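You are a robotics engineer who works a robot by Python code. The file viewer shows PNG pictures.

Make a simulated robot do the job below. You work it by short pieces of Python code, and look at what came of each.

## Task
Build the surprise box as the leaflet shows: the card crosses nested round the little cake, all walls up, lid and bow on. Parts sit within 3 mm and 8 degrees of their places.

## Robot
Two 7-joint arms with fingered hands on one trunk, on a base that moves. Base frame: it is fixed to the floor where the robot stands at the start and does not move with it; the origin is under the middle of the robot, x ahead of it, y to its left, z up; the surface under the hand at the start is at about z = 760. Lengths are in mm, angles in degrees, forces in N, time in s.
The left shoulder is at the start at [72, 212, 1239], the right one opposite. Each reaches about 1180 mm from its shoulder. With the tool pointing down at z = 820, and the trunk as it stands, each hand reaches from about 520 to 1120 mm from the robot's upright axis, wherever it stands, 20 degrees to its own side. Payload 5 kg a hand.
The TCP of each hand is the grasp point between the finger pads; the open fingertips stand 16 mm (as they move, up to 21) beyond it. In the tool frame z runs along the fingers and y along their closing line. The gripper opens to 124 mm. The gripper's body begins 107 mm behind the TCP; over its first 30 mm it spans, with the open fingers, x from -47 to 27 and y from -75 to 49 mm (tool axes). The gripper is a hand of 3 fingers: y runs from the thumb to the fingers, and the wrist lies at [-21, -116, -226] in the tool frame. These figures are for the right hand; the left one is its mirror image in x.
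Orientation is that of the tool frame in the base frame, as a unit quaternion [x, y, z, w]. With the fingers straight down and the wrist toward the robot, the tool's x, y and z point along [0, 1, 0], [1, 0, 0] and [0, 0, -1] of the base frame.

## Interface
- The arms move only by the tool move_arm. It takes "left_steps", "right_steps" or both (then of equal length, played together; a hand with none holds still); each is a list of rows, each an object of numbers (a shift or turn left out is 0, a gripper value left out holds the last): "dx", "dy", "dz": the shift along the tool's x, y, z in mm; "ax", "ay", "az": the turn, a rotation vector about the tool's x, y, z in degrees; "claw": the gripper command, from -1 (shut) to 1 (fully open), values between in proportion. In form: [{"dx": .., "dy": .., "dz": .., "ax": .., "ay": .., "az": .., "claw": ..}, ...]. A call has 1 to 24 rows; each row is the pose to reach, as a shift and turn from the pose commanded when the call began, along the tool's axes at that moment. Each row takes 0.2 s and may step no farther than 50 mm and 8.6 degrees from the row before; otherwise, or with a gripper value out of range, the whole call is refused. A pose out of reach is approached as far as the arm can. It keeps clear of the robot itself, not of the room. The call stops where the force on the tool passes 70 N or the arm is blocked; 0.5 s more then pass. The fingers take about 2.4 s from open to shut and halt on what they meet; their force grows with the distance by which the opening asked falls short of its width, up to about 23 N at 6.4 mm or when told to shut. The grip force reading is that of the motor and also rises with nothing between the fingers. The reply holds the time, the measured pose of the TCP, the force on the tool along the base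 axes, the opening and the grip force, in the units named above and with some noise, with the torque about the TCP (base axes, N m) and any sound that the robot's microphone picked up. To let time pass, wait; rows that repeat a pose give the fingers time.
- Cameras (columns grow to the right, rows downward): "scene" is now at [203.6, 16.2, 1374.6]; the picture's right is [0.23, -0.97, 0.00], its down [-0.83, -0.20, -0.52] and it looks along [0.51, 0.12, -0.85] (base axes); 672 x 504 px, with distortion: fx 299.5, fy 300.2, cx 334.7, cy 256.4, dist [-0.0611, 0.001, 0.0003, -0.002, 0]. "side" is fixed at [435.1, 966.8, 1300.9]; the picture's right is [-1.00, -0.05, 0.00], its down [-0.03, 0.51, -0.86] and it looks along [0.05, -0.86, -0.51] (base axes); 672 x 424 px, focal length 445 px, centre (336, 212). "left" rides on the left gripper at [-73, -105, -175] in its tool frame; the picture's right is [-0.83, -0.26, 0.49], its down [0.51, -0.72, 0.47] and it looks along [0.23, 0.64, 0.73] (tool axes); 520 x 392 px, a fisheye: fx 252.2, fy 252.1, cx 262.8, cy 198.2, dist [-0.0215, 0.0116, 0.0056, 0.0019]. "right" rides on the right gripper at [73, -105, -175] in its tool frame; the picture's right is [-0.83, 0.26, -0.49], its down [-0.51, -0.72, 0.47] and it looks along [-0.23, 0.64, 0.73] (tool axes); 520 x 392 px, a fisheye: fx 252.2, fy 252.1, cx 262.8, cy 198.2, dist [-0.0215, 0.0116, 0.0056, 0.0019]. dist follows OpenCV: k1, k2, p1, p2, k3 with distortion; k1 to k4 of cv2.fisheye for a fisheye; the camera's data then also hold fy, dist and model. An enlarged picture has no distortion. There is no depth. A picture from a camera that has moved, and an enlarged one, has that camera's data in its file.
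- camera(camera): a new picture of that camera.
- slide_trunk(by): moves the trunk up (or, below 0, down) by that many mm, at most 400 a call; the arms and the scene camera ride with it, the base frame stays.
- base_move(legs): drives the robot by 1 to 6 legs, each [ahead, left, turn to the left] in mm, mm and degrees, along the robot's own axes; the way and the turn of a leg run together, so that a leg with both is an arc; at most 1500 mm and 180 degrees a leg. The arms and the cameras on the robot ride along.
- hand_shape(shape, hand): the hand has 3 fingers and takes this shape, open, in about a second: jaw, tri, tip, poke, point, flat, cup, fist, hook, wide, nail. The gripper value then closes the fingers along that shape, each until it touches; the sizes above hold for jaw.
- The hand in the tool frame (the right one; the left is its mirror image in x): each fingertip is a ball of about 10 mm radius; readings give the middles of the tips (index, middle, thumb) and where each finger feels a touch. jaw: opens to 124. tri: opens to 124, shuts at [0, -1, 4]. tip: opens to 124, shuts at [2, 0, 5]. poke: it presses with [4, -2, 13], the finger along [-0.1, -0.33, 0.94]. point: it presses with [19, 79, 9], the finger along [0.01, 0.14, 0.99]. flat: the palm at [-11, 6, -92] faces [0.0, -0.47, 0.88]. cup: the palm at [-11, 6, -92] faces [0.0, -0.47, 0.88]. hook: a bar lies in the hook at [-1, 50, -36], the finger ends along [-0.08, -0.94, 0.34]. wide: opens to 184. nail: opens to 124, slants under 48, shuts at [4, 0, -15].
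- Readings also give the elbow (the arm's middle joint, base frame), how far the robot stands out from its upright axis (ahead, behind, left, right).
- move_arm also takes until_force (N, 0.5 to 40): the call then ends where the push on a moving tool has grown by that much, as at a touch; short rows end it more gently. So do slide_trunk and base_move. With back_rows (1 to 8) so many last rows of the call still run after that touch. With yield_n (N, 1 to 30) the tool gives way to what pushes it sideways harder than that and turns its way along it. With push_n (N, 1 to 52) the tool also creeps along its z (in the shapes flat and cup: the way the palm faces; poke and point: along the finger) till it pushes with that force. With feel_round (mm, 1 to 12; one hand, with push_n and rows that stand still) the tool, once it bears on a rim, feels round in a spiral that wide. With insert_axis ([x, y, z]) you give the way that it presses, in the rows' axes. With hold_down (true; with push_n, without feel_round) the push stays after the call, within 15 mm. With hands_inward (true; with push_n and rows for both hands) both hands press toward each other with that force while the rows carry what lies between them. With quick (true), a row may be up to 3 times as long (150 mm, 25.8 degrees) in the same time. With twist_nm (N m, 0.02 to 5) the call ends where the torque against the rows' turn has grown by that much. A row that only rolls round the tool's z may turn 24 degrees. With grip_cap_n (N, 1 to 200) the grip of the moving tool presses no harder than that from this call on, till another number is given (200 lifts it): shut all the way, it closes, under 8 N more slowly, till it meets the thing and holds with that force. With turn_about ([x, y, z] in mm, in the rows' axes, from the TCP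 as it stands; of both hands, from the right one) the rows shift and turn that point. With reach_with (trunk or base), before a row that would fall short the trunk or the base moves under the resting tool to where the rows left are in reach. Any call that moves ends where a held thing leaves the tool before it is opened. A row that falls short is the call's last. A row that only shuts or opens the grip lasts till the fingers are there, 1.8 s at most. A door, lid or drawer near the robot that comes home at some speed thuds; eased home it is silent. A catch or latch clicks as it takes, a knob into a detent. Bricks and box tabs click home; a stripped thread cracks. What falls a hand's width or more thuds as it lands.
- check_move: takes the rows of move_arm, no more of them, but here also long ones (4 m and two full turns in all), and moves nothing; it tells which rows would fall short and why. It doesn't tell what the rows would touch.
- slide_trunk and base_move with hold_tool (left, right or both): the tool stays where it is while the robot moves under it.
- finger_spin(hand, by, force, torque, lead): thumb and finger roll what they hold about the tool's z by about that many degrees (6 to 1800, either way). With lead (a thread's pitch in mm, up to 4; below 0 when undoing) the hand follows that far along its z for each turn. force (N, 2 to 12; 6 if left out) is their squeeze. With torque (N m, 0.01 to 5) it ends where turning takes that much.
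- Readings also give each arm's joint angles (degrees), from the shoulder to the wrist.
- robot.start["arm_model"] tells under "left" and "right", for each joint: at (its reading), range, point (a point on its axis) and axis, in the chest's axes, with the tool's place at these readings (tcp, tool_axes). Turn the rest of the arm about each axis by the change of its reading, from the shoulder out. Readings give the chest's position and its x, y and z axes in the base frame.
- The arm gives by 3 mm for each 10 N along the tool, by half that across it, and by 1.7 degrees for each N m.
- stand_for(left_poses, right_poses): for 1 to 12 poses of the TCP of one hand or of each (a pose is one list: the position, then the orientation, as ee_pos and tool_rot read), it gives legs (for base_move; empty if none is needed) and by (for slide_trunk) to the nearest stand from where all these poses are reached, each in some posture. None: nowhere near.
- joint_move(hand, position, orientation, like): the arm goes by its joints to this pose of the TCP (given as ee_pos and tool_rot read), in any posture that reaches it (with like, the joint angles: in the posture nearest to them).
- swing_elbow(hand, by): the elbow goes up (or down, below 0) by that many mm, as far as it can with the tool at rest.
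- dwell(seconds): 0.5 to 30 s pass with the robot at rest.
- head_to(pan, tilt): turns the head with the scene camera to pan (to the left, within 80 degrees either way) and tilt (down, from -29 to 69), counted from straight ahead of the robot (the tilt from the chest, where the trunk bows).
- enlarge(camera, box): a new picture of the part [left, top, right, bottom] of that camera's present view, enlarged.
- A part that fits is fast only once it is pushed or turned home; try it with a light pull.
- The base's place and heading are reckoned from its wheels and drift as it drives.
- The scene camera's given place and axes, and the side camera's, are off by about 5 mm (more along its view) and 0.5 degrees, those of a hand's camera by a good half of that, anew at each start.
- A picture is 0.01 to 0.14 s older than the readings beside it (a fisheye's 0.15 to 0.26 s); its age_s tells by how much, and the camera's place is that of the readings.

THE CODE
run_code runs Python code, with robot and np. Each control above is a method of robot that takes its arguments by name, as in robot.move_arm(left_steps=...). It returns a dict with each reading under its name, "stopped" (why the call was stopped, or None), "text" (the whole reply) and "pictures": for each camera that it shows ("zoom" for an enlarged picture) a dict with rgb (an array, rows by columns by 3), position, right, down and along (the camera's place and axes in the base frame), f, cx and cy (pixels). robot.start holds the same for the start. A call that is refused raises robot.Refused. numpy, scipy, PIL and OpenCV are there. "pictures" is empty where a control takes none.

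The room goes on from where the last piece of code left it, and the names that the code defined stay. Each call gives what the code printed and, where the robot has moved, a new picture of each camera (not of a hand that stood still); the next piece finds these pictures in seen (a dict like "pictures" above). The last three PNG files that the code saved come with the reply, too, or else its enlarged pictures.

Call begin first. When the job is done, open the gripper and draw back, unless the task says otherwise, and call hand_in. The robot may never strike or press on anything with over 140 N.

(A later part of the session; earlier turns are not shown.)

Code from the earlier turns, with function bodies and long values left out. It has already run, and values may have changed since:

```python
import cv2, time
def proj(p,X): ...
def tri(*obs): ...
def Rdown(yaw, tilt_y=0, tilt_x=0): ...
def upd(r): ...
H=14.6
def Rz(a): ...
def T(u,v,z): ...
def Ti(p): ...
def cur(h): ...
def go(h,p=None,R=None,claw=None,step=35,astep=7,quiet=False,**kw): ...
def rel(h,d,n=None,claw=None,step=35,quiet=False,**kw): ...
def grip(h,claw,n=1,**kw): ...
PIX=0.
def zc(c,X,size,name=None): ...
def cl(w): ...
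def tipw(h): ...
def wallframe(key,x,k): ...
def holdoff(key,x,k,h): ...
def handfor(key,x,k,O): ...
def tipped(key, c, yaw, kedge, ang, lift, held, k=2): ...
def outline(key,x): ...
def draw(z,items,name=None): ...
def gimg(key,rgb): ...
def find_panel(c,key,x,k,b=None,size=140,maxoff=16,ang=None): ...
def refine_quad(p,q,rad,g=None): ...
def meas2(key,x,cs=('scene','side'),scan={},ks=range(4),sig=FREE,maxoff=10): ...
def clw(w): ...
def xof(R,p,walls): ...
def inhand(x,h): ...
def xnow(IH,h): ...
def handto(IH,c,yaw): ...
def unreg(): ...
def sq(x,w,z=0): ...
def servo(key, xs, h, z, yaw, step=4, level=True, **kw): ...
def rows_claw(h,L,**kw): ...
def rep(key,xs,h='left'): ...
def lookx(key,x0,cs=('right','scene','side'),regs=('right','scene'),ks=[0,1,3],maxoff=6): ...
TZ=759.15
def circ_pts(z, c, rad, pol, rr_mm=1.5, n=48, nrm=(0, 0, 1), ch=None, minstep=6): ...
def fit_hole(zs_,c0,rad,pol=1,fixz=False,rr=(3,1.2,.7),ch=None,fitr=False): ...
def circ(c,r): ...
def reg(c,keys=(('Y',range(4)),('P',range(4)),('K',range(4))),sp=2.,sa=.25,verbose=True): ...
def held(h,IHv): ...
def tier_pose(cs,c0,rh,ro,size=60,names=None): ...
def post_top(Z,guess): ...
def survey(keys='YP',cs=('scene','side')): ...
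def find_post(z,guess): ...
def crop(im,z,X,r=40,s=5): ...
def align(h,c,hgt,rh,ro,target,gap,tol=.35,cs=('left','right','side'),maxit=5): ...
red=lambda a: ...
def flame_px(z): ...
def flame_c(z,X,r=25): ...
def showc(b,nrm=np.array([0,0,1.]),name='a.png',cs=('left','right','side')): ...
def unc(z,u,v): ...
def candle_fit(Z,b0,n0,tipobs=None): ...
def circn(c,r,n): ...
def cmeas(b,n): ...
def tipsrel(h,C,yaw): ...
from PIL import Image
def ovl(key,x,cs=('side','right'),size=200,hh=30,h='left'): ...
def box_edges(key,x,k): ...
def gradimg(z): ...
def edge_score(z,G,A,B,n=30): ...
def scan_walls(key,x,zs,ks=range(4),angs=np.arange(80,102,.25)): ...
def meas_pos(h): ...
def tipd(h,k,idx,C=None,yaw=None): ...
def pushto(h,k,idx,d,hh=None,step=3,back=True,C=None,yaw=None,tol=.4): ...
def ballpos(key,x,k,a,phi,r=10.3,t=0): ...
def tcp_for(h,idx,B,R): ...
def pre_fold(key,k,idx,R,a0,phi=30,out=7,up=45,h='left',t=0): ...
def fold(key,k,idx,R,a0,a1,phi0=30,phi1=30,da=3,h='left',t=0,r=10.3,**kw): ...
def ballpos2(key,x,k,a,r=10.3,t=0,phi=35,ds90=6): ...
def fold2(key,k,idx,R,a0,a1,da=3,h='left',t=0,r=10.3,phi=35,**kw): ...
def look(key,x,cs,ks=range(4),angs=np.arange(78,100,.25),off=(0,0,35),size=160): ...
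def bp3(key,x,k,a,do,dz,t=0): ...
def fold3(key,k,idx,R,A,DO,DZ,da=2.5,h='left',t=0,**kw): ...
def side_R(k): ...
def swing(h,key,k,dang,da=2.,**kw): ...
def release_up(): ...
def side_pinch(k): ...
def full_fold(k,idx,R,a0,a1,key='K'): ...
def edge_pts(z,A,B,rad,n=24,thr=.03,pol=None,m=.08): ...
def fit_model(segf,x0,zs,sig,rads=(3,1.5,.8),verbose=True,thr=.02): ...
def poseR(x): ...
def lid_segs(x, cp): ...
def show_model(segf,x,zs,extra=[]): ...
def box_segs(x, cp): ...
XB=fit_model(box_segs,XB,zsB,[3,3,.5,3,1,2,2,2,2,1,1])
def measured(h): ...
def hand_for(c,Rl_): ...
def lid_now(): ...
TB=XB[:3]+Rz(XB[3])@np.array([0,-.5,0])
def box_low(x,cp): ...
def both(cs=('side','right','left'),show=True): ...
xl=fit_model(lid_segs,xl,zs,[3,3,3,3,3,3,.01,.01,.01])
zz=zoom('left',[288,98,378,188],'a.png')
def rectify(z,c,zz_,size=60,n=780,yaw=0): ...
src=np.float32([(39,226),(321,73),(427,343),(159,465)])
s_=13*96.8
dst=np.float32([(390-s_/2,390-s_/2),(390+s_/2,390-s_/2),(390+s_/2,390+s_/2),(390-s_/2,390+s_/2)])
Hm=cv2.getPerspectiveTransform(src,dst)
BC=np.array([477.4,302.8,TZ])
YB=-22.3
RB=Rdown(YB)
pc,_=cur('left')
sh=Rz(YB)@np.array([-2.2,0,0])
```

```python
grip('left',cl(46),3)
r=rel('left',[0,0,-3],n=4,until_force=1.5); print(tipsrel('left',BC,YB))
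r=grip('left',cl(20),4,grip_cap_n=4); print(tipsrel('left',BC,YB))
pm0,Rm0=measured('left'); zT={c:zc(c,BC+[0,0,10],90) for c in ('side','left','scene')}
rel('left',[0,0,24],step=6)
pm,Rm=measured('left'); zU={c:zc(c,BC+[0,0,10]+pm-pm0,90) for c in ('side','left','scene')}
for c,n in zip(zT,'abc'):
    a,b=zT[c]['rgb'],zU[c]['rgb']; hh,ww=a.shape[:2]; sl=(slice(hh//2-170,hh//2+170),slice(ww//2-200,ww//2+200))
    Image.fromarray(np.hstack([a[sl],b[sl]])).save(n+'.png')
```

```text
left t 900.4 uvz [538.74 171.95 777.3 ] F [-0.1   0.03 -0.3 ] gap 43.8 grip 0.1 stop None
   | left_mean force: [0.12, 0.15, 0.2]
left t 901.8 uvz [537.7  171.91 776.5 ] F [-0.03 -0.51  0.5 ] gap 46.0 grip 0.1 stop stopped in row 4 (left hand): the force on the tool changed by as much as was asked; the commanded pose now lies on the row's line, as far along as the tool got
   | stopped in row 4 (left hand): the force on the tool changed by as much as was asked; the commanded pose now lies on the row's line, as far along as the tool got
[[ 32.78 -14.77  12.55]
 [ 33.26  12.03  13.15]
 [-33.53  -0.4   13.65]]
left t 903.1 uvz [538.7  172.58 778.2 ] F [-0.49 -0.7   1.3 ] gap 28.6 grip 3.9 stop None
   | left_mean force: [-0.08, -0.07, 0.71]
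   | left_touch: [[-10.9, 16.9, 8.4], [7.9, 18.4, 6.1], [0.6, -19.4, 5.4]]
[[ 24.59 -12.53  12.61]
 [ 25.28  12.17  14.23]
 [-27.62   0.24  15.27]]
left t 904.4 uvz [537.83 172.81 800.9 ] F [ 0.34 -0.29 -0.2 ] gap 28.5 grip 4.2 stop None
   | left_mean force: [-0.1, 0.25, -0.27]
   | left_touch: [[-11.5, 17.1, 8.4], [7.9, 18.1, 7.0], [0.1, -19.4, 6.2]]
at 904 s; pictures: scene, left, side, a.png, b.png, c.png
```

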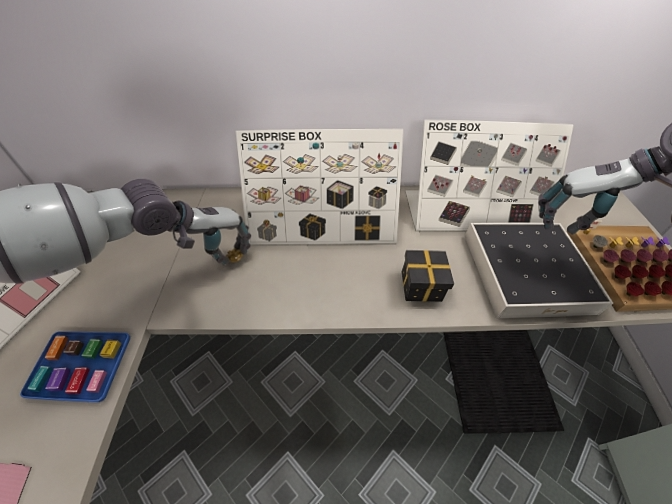

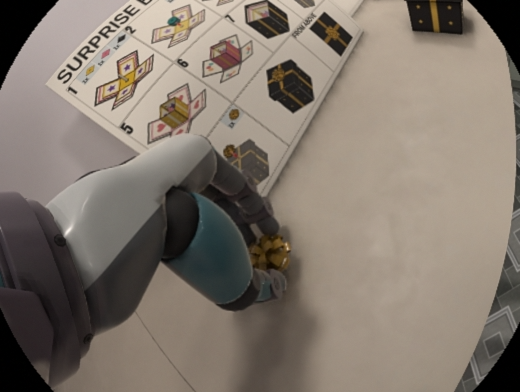

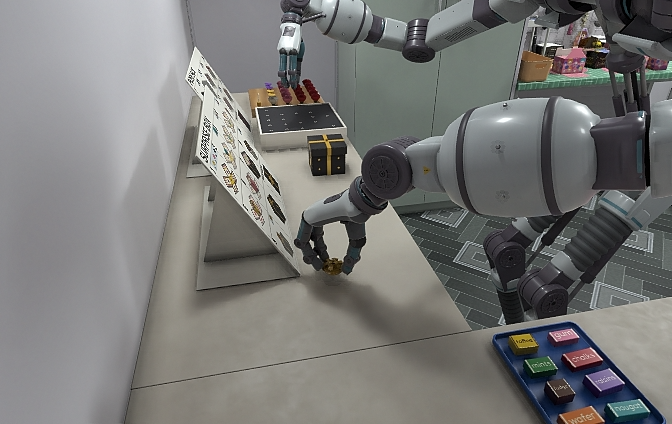

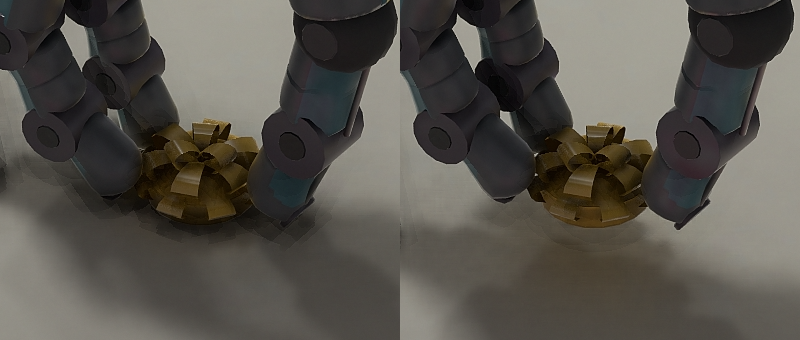

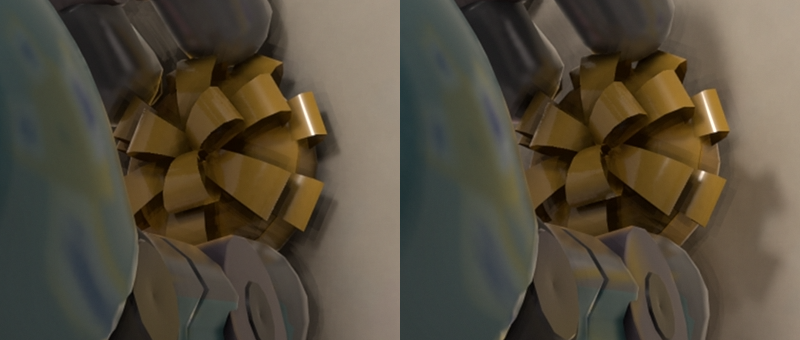

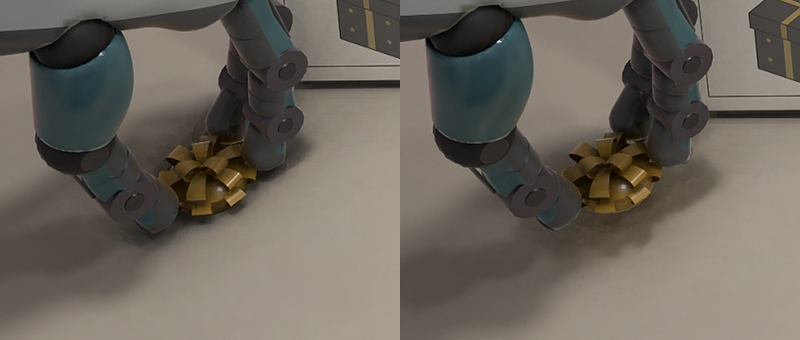

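```python
zs={c:zc(c,np.array([TB[0],TB[1],815]),170) for c in ('scene','side','right')}
xb=fit_model(box_low,XB,zs,[3,3,.01,3,.01,.01,.01,.01,.01,.01,.01]); XL2=fit_model(lid_segs,xl,zs,[3,3,3,3,3,3,.01,.01,.01])
print('box',Ti(xb[:3])[:2],round(xb[3],2),'lid',Ti(XL2[:3]),XL2[3:6],' lid-box',(XL2[:3]-xb[:3])[:2]@Rz(xb[3])[:2,:2])
PG=XL2[:3].copy()
zp={c:zc(c,PG,50) for c in ('scene','side','right')}
ims=[]
for c,z in zp.items():
    im=draw(z,[(circ(PG+[0,0,hh],3),(0,255,0)) for hh in (0,6)]); q=(proj(z,PG+[0,0,3])[0]).astype(int); ims.append(cv2.resize(im[q[1]-40:q[1]+40,q[0]-40:q[0]+40],(400,400),interpolation=cv2.INTER_CUBIC))
Image.fromarray(np.hstack(ims)).save('a.png')
```

```text
{'scene': (105, 0.06), 'side': (115, 0.11), 'right': (58, 0.11)}
{'scene': (190, 0.12), 'side': (194, 0.12), 'right': (161, 0.12)}
box [ 460.78 -311.37] 12.88 lid [ 459.76 -311.89  841.73] [12.53  0.04  0.15]  lid-box [-1.   -0.55]
at 904 s; pictures: a.png
```

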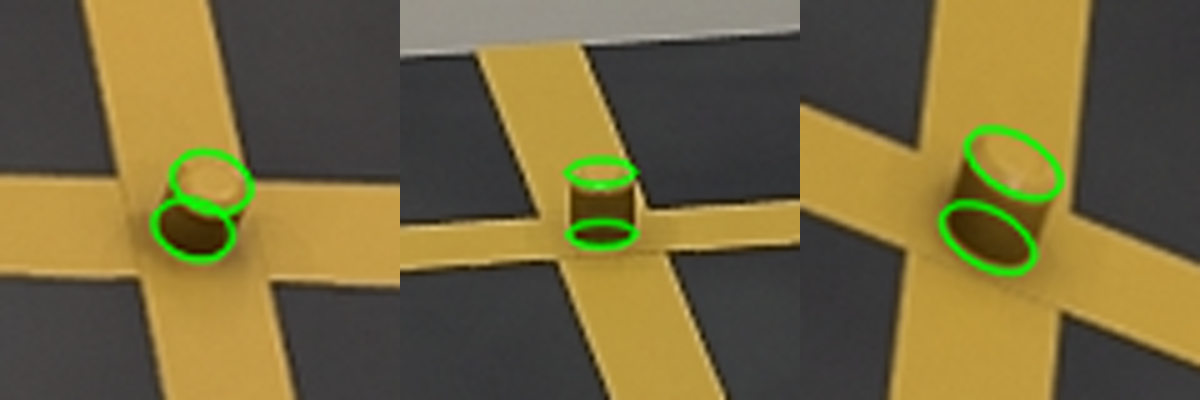

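```python
IHB=Rm0.T@(BC-pm0); print(IHB)
RP=Rdown(YB+35.2)
pc,Rc=cur('left'); go('left',[pc[0],pc[1],840],Rc,quiet=True)
go('left',T(490,100,900),Rc,step=30,quiet=True)
tgt=PG+[0,0,30]-RP@IHB
go('left',tgt,RP,step=30,quiet=True)
go('left',PG+[0,0,11]-RP@IHB,RP,step=5)
pm,Rm=measured('left'); bc=pm+Rm@IHB; print('kin bow-peg',(bc-PG)@Rz(XL2[3]))
zh={c:zc(c,bc+[0,0,5],70) for c in ('side','right','left')}
def crop2(z,X,half_mm,n=600):
    sc=z['f']/((X-z['position'])@z['along']); q=proj(z,X)[0]-PIX; s=n/(2*half_mm*sc)
    M=np.array([[s,0,n/2-s*q[0]],[0,s,n/2-s*q[1]]]); z2=dict(z); z2['rgb']=cv2.warpAffine(z['rgb'],M,(n,n),flags=cv2.INTER_CUBIC); z2.pop('G',None); z2.pop('G1',None)
    z2['f']=z['f']*s; z2['cx']=s*(z['cx']-PIX)+M[0,2]+PIX; z2['cy']=s*(z['cy']-PIX)+M[1,2]+PIX
    if 'fy' in z2: z2['fy']=z['fy']*s
    return z2
zh={c:crop2(z,bc+[0,0,5],35) for c,z in zh.items()}
for (c,z),n in zip(zh.items(),'abc'):
    z=dict(z); z['rgb']=(255*(z['rgb']/255.)**.7).astype(np.uint8)
    draw(z,[([bc+[0,0,13.6]],(255,0,0)),(circ(bc+[0,0,4],17.6),(0,255,0)),(circ(PG,3),(0,255,255))],n+'.png')
```

```text
[-0.16 -0.42 19.05]
   off by 2.8 0.0
   off by 2.3 0.1
left t 911.7 uvz [ 461.45 -312.41  872.8 ] F [-0.   -0.41  0.7 ] gap 30.4 grip 4.0 stop None
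   | left_mean force: [-0.03, -0.49, -0.14]
   | left_touch: [[-10.7, 17.2, 7.3], [8.8, 17.9, 7.0], [0.2, -18.9, 5.2]]
kin bow-peg [ 1.26 -0.59 12.03]
at 912 s; pictures: scene, left, side, a.png, b.png, c.png
```

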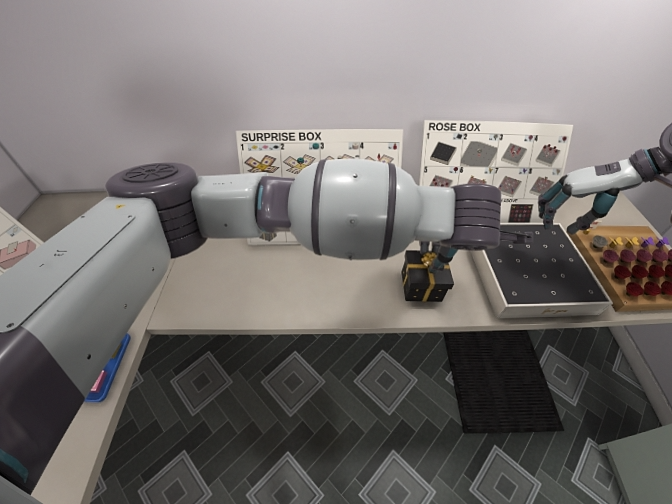

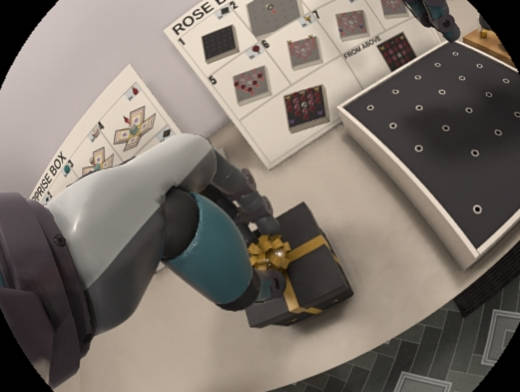

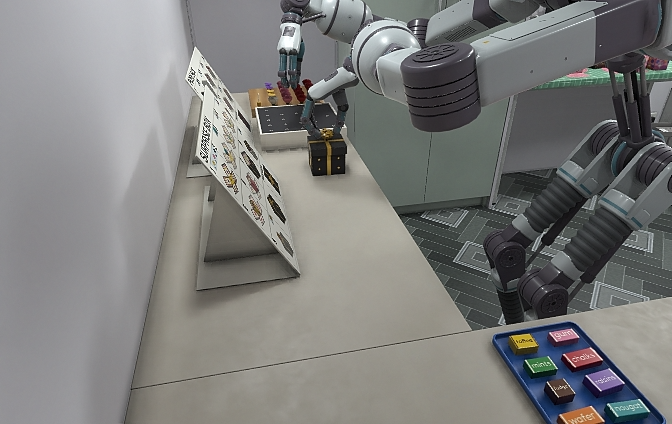

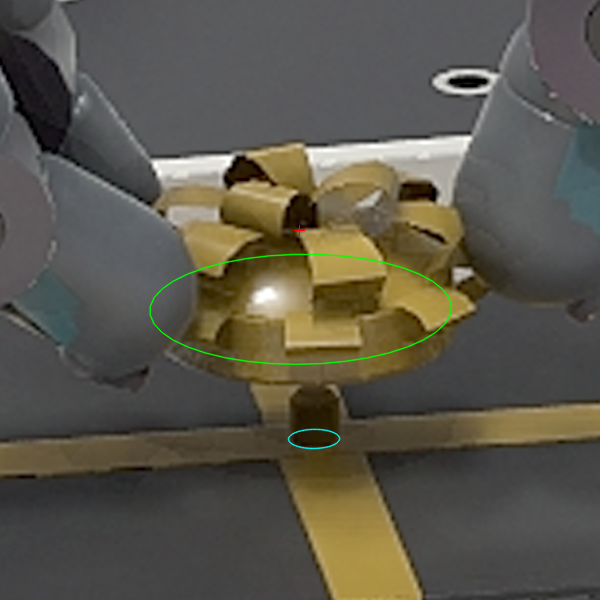

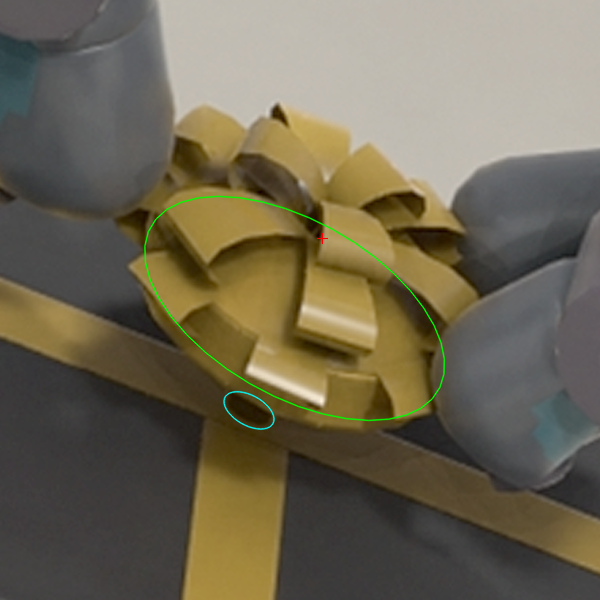

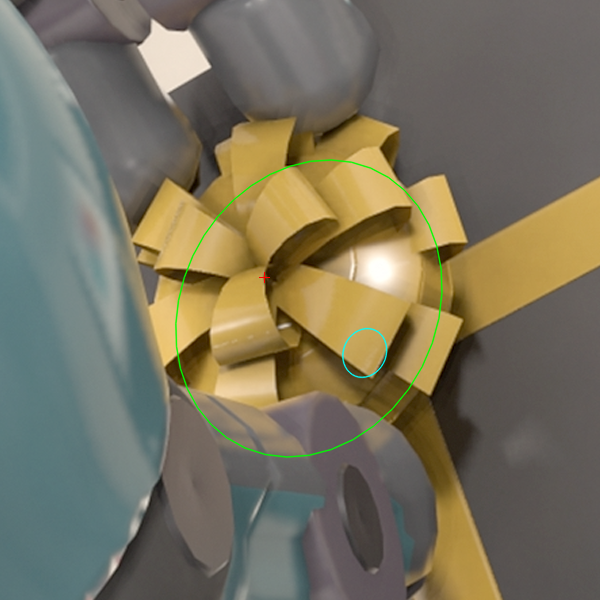

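```python
def bow_segs(x,cp):
    R_=poseR(np.r_[x[:3],0,x[4:6]]); r=x[3]; S_={}
    for a in range(0,360,10):
        A_=x[:3]+R_@(Rz(a)@np.array([r,0,0])); B_=x[:3]+R_@(Rz(a+10)@np.array([r,0,0]))
        if cp is not None:
            d=(cp-x[:3])[:2]; d=d/np.linalg.norm(d)
            if d@Rz(a+5)[:2,0]<.45: continue
        S_[a]=(A_,B_,None)
    return S_
zf={c:zc(c,bc+[0,0,5],70) for c in ('side','right')}
xbw=fit_model(bow_segs,np.r_[bc-Rz(12.5)[:,0]*1,17.6,0,0],{c:zh[c] for c in ('side','right')},[2,2,2,1,.01,.01],rads=(1.2,.8,.5),thr=.006)
print((xbw[:3]-PG)@Rz(XL2[3]),xbw[3:])
for (c,z),n in zip(zh.items(),'ab'):
    z=dict(z); z['rgb']=(255*(z['rgb']/255.)**.7).astype(np.uint8)
    draw(z,[([xbw[:3]+[0,0,13.6]],(255,0,0)),(circ(xbw[:3],xbw[3]),(0,255,0)),(circ(PG,3),(0,255,255))],n+'.png')
X,e=tri((zh['right'],314,233),(zh['left'],272,278)); print((X-PG)@Rz(XL2[3]),e)
```

```text
{'side': (45, 0.15), 'right': (11, 0.13)}
[-0.02 -2.17 12.54] [17.19  0.    0.  ]
[ 0.12 -1.88 26.7 ] [0.1, 0.1]
at 912 s; pictures: a.png, b.png
```

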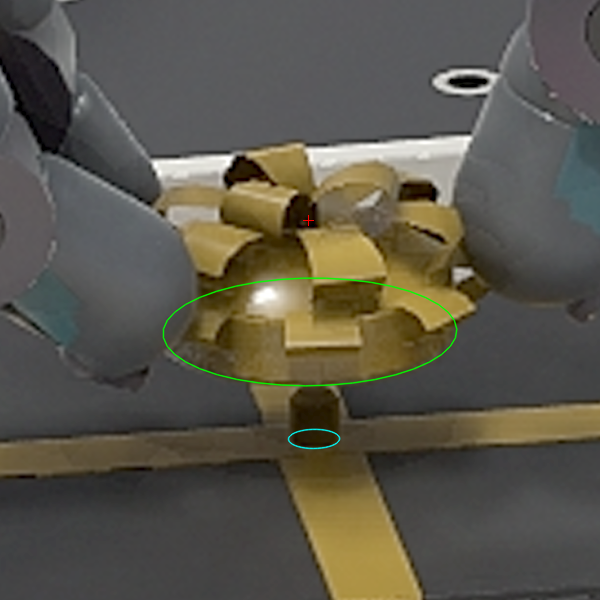

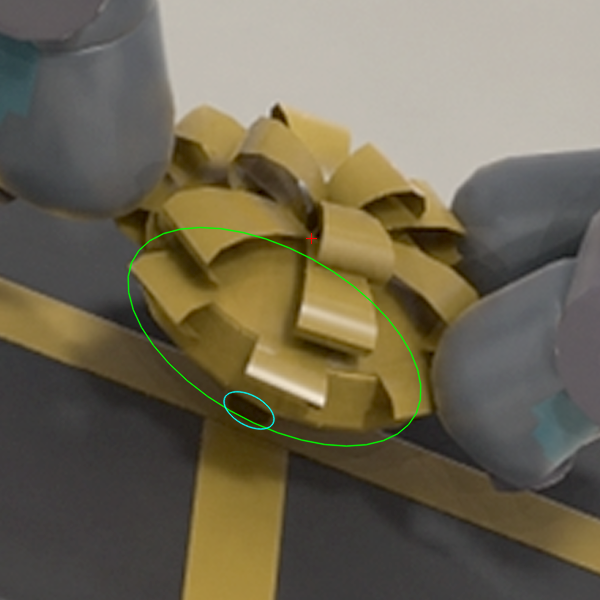

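```python
def shifted(c,X,size=170):
    z=zc(c,PG-[0,0,10],size); x=fit_model(lid_segs,XL2,{c:z},[3,3,.01,1,.01,.01,.01,.01,.01]); d=x[:3]-XL2[:3]; print(c,'cam shift',d,x[3]-XL2[3]); return d
DS={c:shifted(c,PG) for c in ('side','right','left','scene')}
def zreg(c,X,half=35):
    z=zc(c,X,70); z=dict(z); z['position']=z['position']-DS[c]; return crop2(z,X,half)
zh={c:zreg(c,bc+[0,0,5]) for c in ('side','right','left','scene')}
def showbow(x,cs):
    for c,n in zip(cs,'abc'):
        z=dict(zh[c]); z['rgb']=(255*(z['rgb']/255.)**.7).astype(np.uint8); R_=poseR(np.r_[x[:3],0,x[4:6]])
        draw(z,[([x[:3]+R_[:,2]*13.6],(255,0,0)),((circ(np.zeros(3),x[3]))@R_.T+x[:3],(0,255,0)),(circ(PG,3),(0,255,255))],n+'.png')
x0=np.r_[PG+Rz(XL2[3])@np.array([0,0,13.3]),17.3,0,0]
showbow(x0,('scene','right','left'))
```

```text
{'side': (158, 0.11)}
side cam shift [-0.   -0.03 -0.  ] 0.03507951929709385
{'right': (118, 0.07)}
right cam shift [-0.22  0.89  0.  ] 0.06971345211793611
{'left': (119, 0.12)}
left cam shift [ 0.85 -0.65  0.  ] -0.054722875771123114
{'scene': (132, 0.1)}
scene cam shift [-0.07 -0.03  0.  ] 0.10452624881824768
at 912 s; pictures: a.png, b.png, c.png
```

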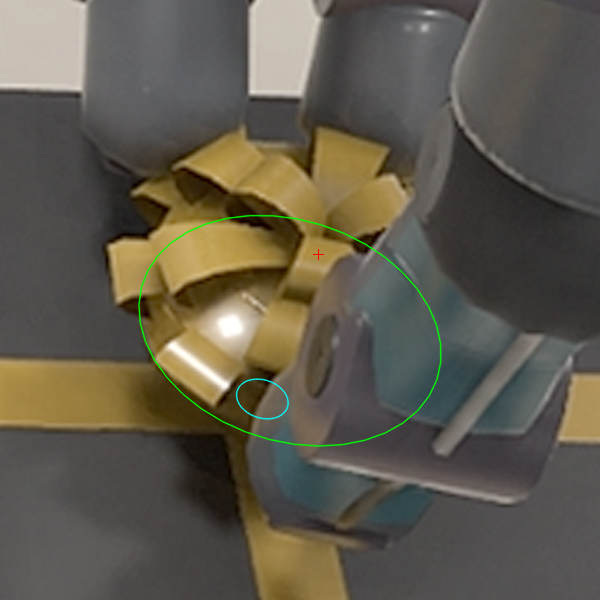

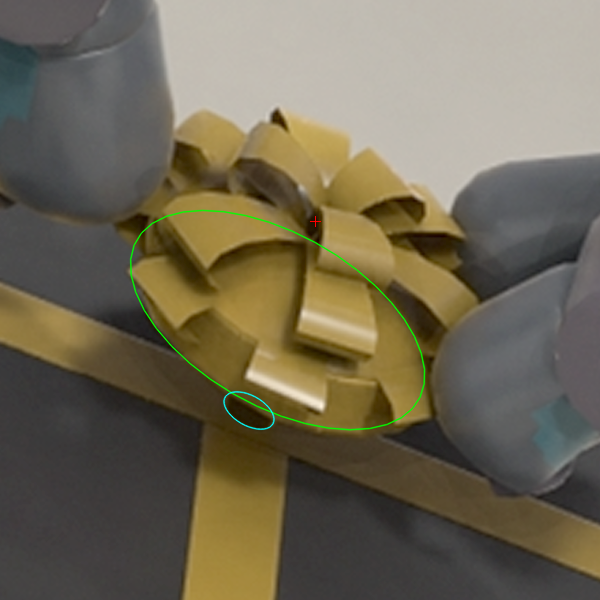

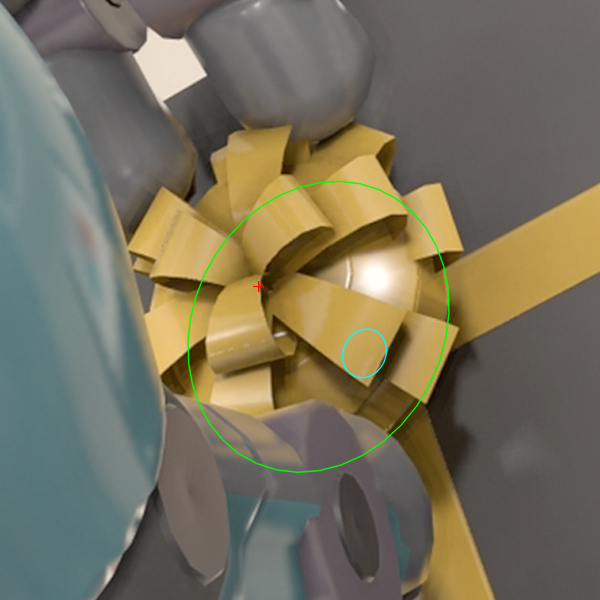

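```python
pmA,RmA=measured('left'); IHB=RmA.T@(x0[:3]+Rz(XL2[3])@np.array([0,-.3,0])-pmA)
rel('left',[0,0,-5.5],step=1.5)
pm,Rm=measured('left'); bc=pm+Rm@IHB; print('kin bow-peg',(bc-PG)@Rz(XL2[3]))
DS={c:shifted(c,PG) for c in ('side','right','left','scene')}
zh={c:zreg(c,bc+[0,0,5]) for c in ('side','right','left','scene')}
showbow(np.r_[bc,17.3,0,0],('side','right','left'))
```

```text
left t 913.0 uvz [ 460.2  -311.67  867.  ] F [-0.12 -0.07  0.1 ] gap 30.4 grip 4.1 stop None
   | left_mean force: [0.08, 0.16, -0.02]
   | left_touch: [[-11.2, 16.7, 6.7], [8.5, 17.9, 6.4], [-0.3, -18.8, 6.5]]
kin bow-peg [-1.28  0.39  7.5 ]
{'side': (155, 0.11)}
side cam shift [-0.01 -0.07 -0.  ] 0.03180508260492587
{'right': (107, 0.07)}
right cam shift [-0.16  1.06  0.  ] 0.07317161282019136
{'left': (111, 0.11)}
left cam shift [ 1.33 -0.52  0.  ] -0.058631847066511256
{'scene': (131, 0.11)}
scene cam shift [-0.09 -0.14  0.  ] 0.012693545114276006
at 913 s; pictures: scene, left, side, a.png, b.png, c.png
```

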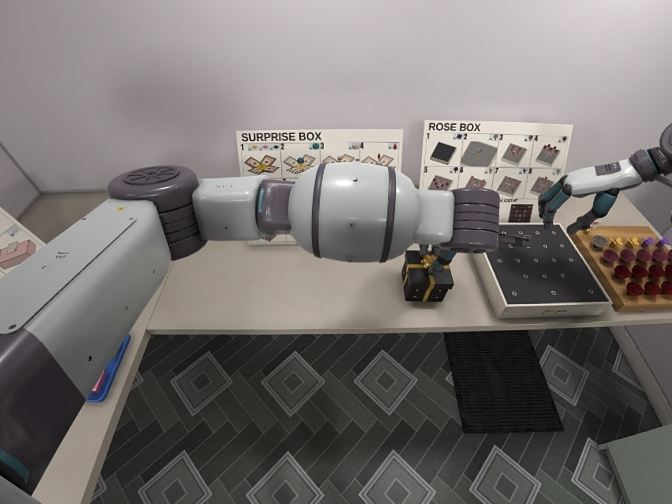

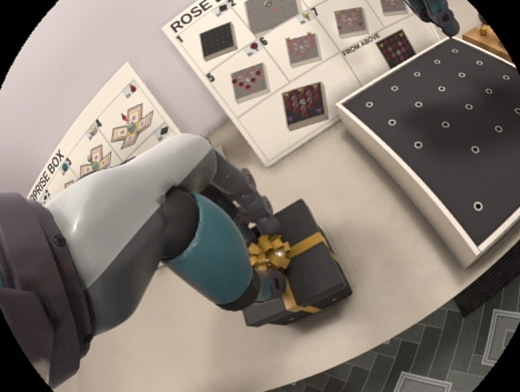

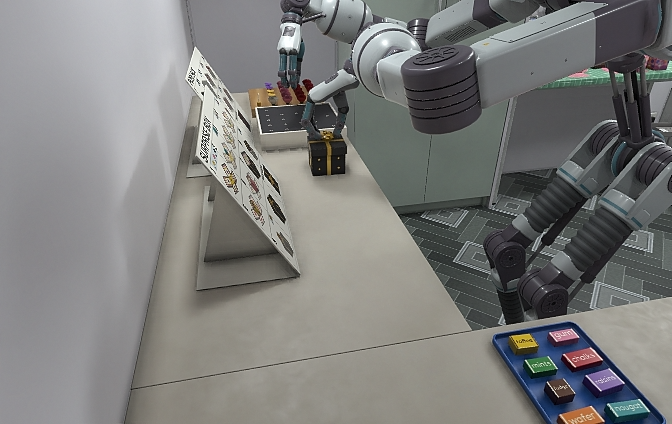

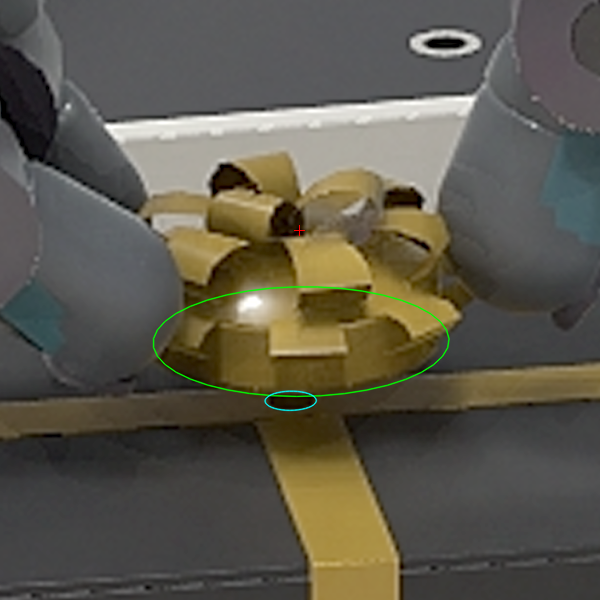

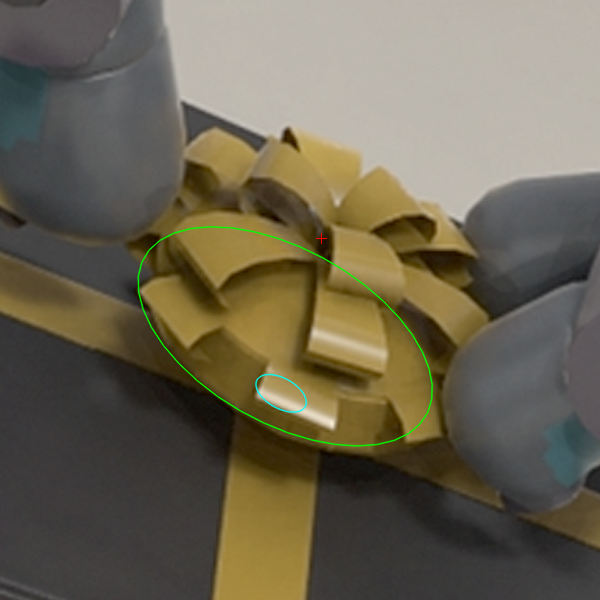

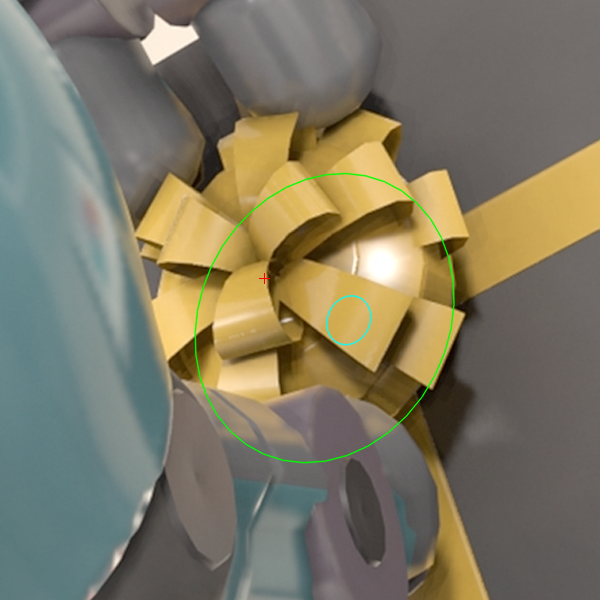

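```python
rel('left',Rz(XL2[3])@np.array([.6,-.2,-.6]),quiet=True)
pm,Rm=measured('left'); bc=pm+Rm@IHB; print('kin bow-peg',(bc-PG)@Rz(XL2[3]))
r=rel('left',[0,0,-9],n=12,until_force=1.5)
pm,Rm=measured('left'); bc=pm+Rm@IHB; print('kin bow-peg',(bc-PG)@Rz(XL2[3]))
DS={c:shifted(c,PG) for c in ('side','right','left','scene')}
zh={c:zreg(c,bc+[0,0,5]) for c in ('side','right','left','scene')}
showbow(np.r_[PG,17.3,0,0],('side','right','left'))
```

```text
kin bow-peg [-0.91 -1.64  6.4 ]
left t 915.2 uvz [ 460.06 -313.39  865.3 ] F [-0.41  0.    0.4 ] gap 28.4 grip 4.0 stop stopped in row 5 (left hand): the force on the tool changed by as much as was asked; the commanded pose now lies on the row's line, as far along as the tool got
   | left_touch: [[-10.3, 17.3, 7.4], [8.1, 18.1, 7.6], [1.4, -18.4, 5.7]]
   | stopped in row 5 (left hand): the force on the tool changed by as much as was asked; the commanded pose now lies on the row's line, as far along as the tool got
kin bow-peg [-1.36 -1.33  5.8 ]
{'side': (144, 0.1)}
side cam shift [ 0.23 -0.24 -0.  ] 0.0012744725442956906
{'right': (106, 0.1)}
right cam shift [0.05 0.64 0.  ] -0.07491471411262474
{'left': (111, 0.13)}
left cam shift [ 1.45 -0.7  -0.  ] 0.01742882541214641
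{'scene': (130, 0.12)}
scene cam shift [ 0.15 -0.35  0.  ] -0.015535523133712204
at 915 s; pictures: scene, side, a.png, b.png, c.png
```

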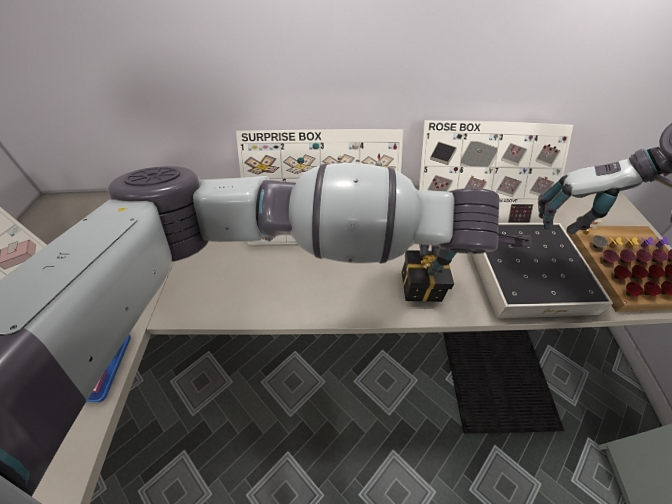

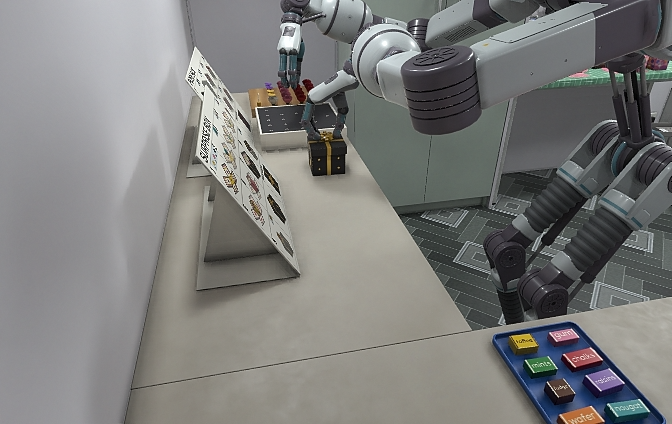

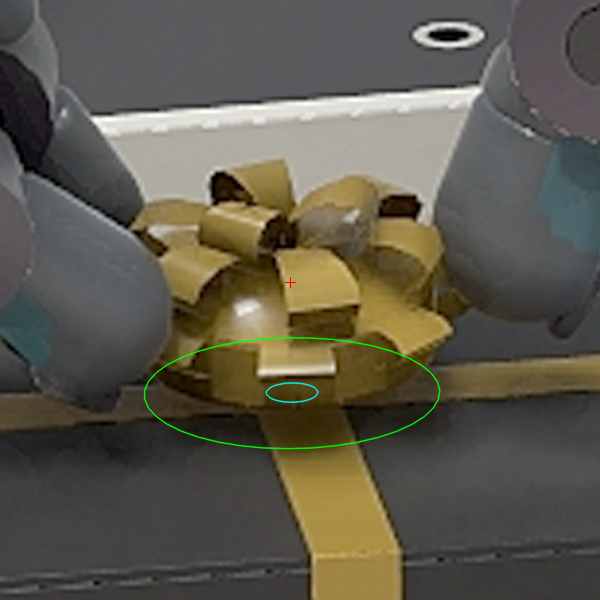

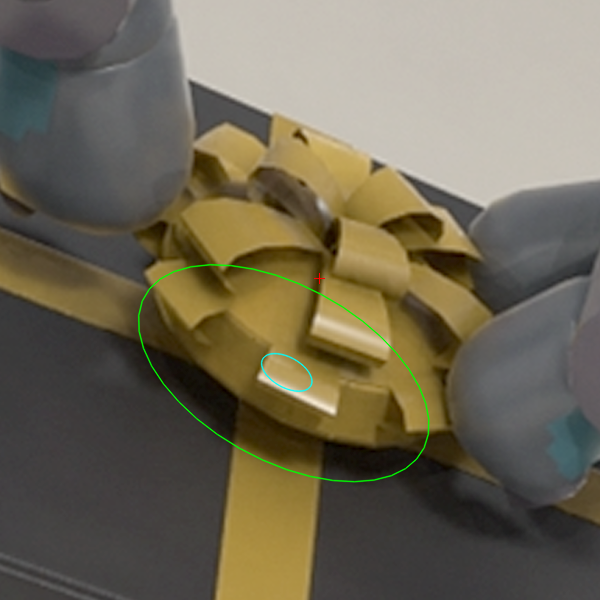

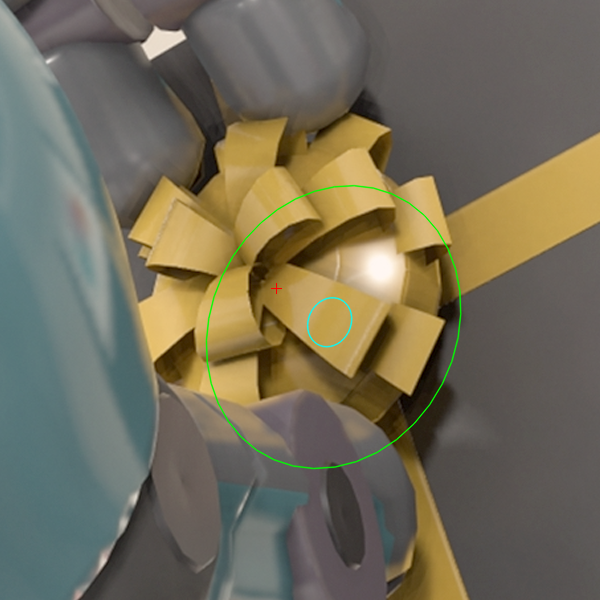

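```python
PG2=PG+np.mean([DS['side'],DS['scene']],0); Ry_=Rz(XL2[3])
IHB=IHB+RmA.T@(Ry_@np.array([.45,0,0]))
def off():
    pm,Rm=measured('left'); return (pm+Rm@IHB-PG2)@Ry_
def offm(n=2):
    o=[]
    for i in range(n): upd(robot.dwell(seconds=.5)); o.append(off())
    return np.mean(o,0)
rel('left',[0,0,1.5],quiet=True); o=offm(); print(o)
for i in range(8):
    if np.linalg.norm(o[:2])<.35 and 6.2<o[2]<7.6: break
    d=-np.array([o[0],o[1],o[2]-6.8])*.7
    rel('left',Ry_@d,quiet=True); o=offm(); print(d,o)
bc=PG2+Ry_@o
DS={c:shifted(c,PG) for c in ('side','right','left','scene')}
zh={c:zreg(c,bc+[0,0,5]) for c in ('side','right','left','scene')}
showbow(np.r_[PG+Ry_@o,17.3,0,0],('side','right','left'))
```

```text
[-1.04  0.33  6.4 ]
[ 0.73 -0.23  0.28] [ 0.89 -0.2   7.  ]
[-0.62  0.14 -0.14] [0.39 0.78 7.  ]
[-0.27 -0.55 -0.14] [0.39 0.78 7.  ]
[-0.27 -0.55 -0.14] [-0.03 -1.58  7.15]
[ 0.02  1.11 -0.25] [-0.31  1.55  6.15]
[ 0.22 -1.09  0.45] [-0.03 -0.66  8.  ]
[ 0.02  0.46 -0.84] [-0.74 -1.53  6.2 ]
[0.52 1.07 0.42] [0.15 0.37 6.8 ]
{'side': (145, 0.11)}
side cam shift [ 0.37 -0.12 -0.  ] -0.02944339246015737
{'right': (101, 0.08)}
right cam shift [0.22 0.77 0.  ] 0.007791749383622815
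{'left': (107, 0.15)}
left cam shift [ 0.83 -0.41 -0.  ] 0.02720891306697837
{'scene': (131, 0.11)}
scene cam shift [ 0.22 -0.23  0.  ] -0.013990029014463445
at 931 s; pictures: scene, side, a.png, b.png, c.png
```

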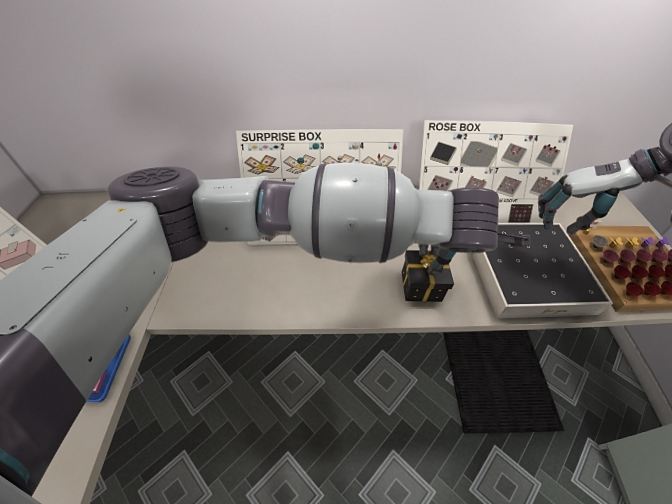

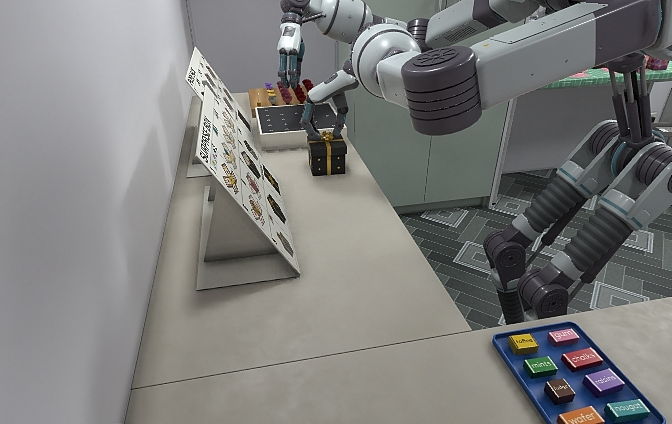

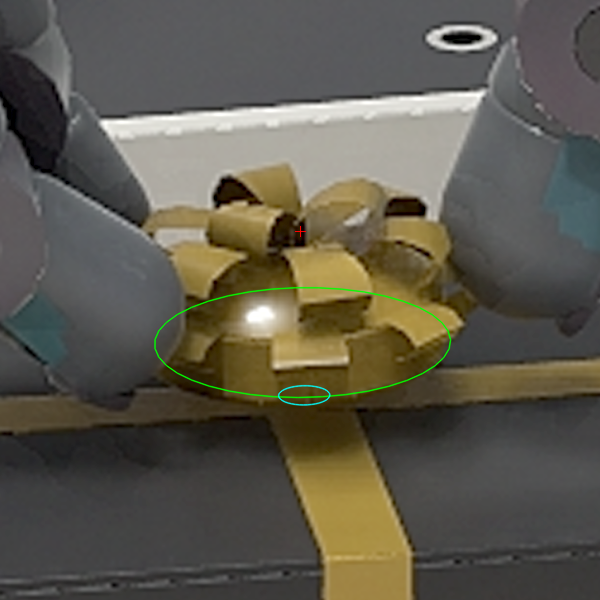

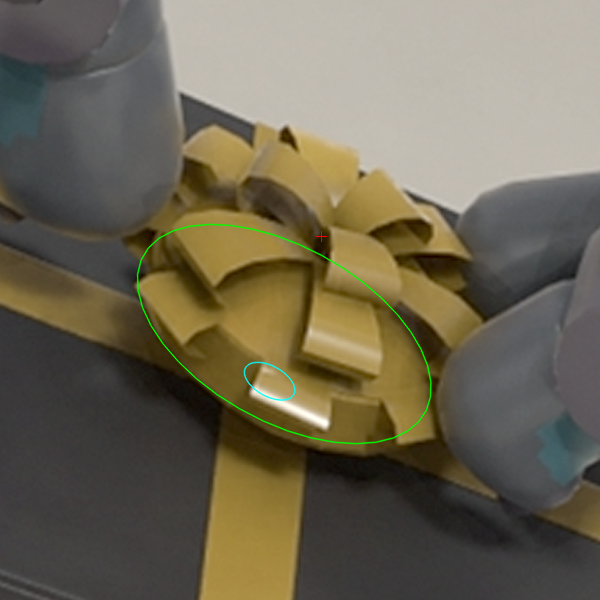

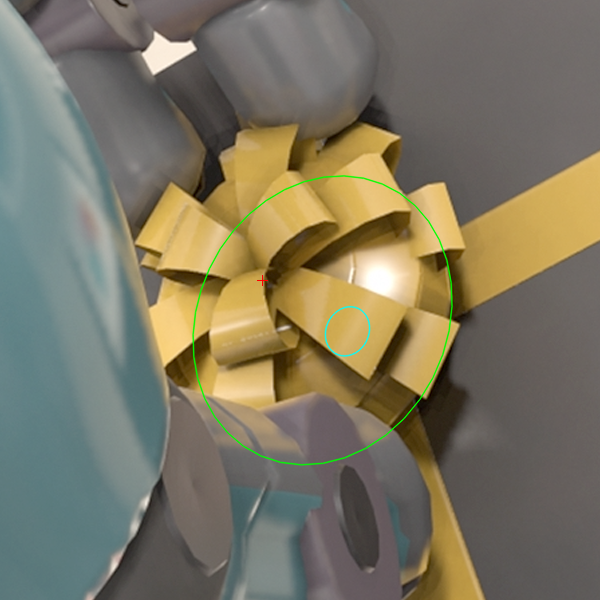

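```python
r=rel('left',[0,0,-8],n=8,until_force=2.0); o=offm(1); print(o)
bc=PG2+Ry_@o
DS={c:shifted(c,PG) for c in ('side','right','left','scene')}
zh={c:zreg(c,bc+[0,0,5]) for c in ('side','right','left','scene')}
showbow(np.r_[PG,17.3,0,0],('side','right','left'))
```

```text
left t 932.0 uvz [ 460.86 -311.11  865.  ] F [ 0.8 -0.1  1.4] gap 27.9 grip 4.5 stop stopped in row 4 (left hand): the force on the tool changed by as much as was asked; the commanded pose now lies on the row's line, as far along as the tool got
   | left_touch: [[-10.3, 17.5, 8.2], [7.4, 18.7, 7.1], [1.1, -18.5, 6.0]]
   | stopped in row 4 (left hand): the force on the tool changed by as much as was asked; the commanded pose now lies on the row's line, as far along as the tool got
[-0.22  1.27  5.5 ]
{'side': (146, 0.1)}
side cam shift [ 0.48  0.01 -0.  ] -0.031198060991092902
{'right': (105, 0.08)}
right cam shift [0.41 0.8  0.  ] -0.10689583384725054
{'left': (109, 0.11)}
left cam shift [ 0.1  -1.56 -0.  ] -0.016938825555460113
{'scene': (131, 0.1)}
scene cam shift [ 0.36 -0.12  0.  ] -0.0373950072008018
at 932 s; pictures: scene, side, a.png, b.png, c.png
```

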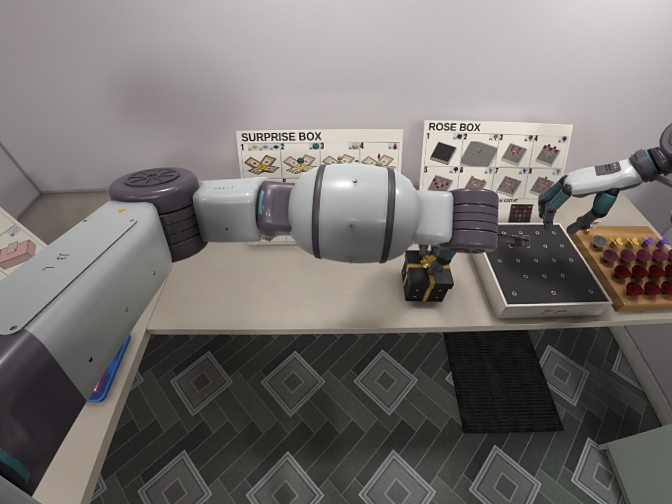

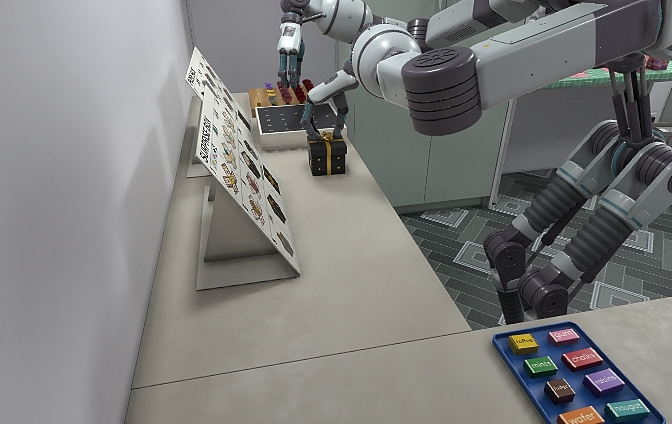

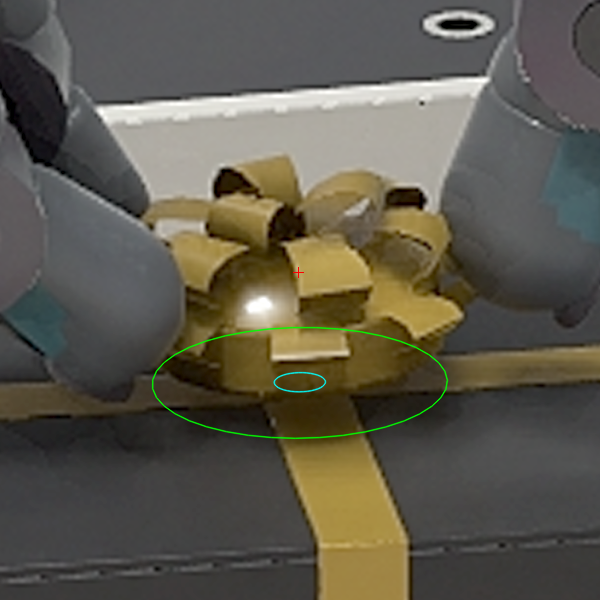

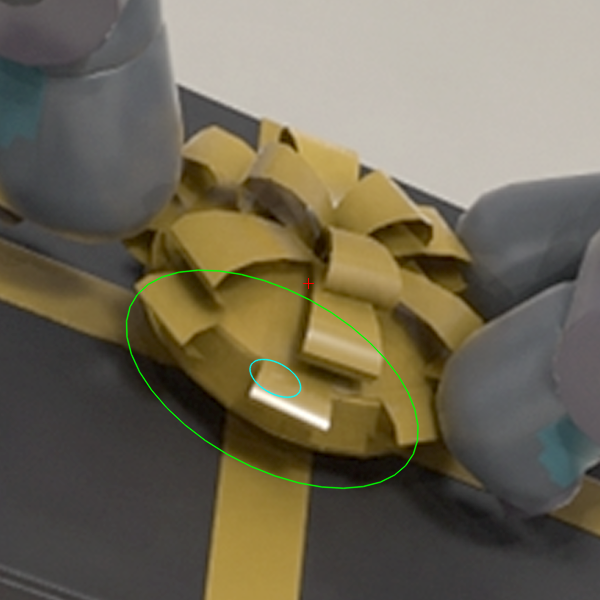

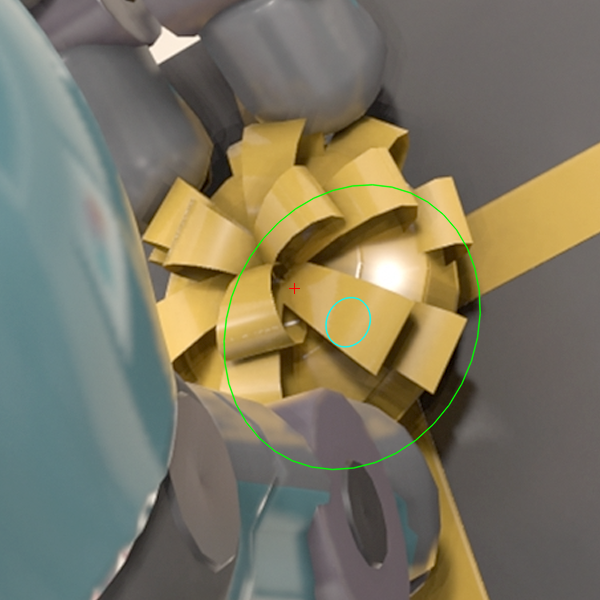

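```python
zh={c:zreg(c,PG+[0,0,10],28) for c in ('side','right','left','scene')}
def gam(im): return (255*(im/255.)**.65).astype(np.uint8)
Image.fromarray(np.hstack([gam(zh['side']['rgb']),gam(zh['scene']['rgb'])])).save('a.png')
Image.fromarray(np.hstack([gam(zh['right']['rgb']),gam(zh['left']['rgb'])])).save('b.png')
```

```text
at 932 s; pictures: a.png, b.png
```

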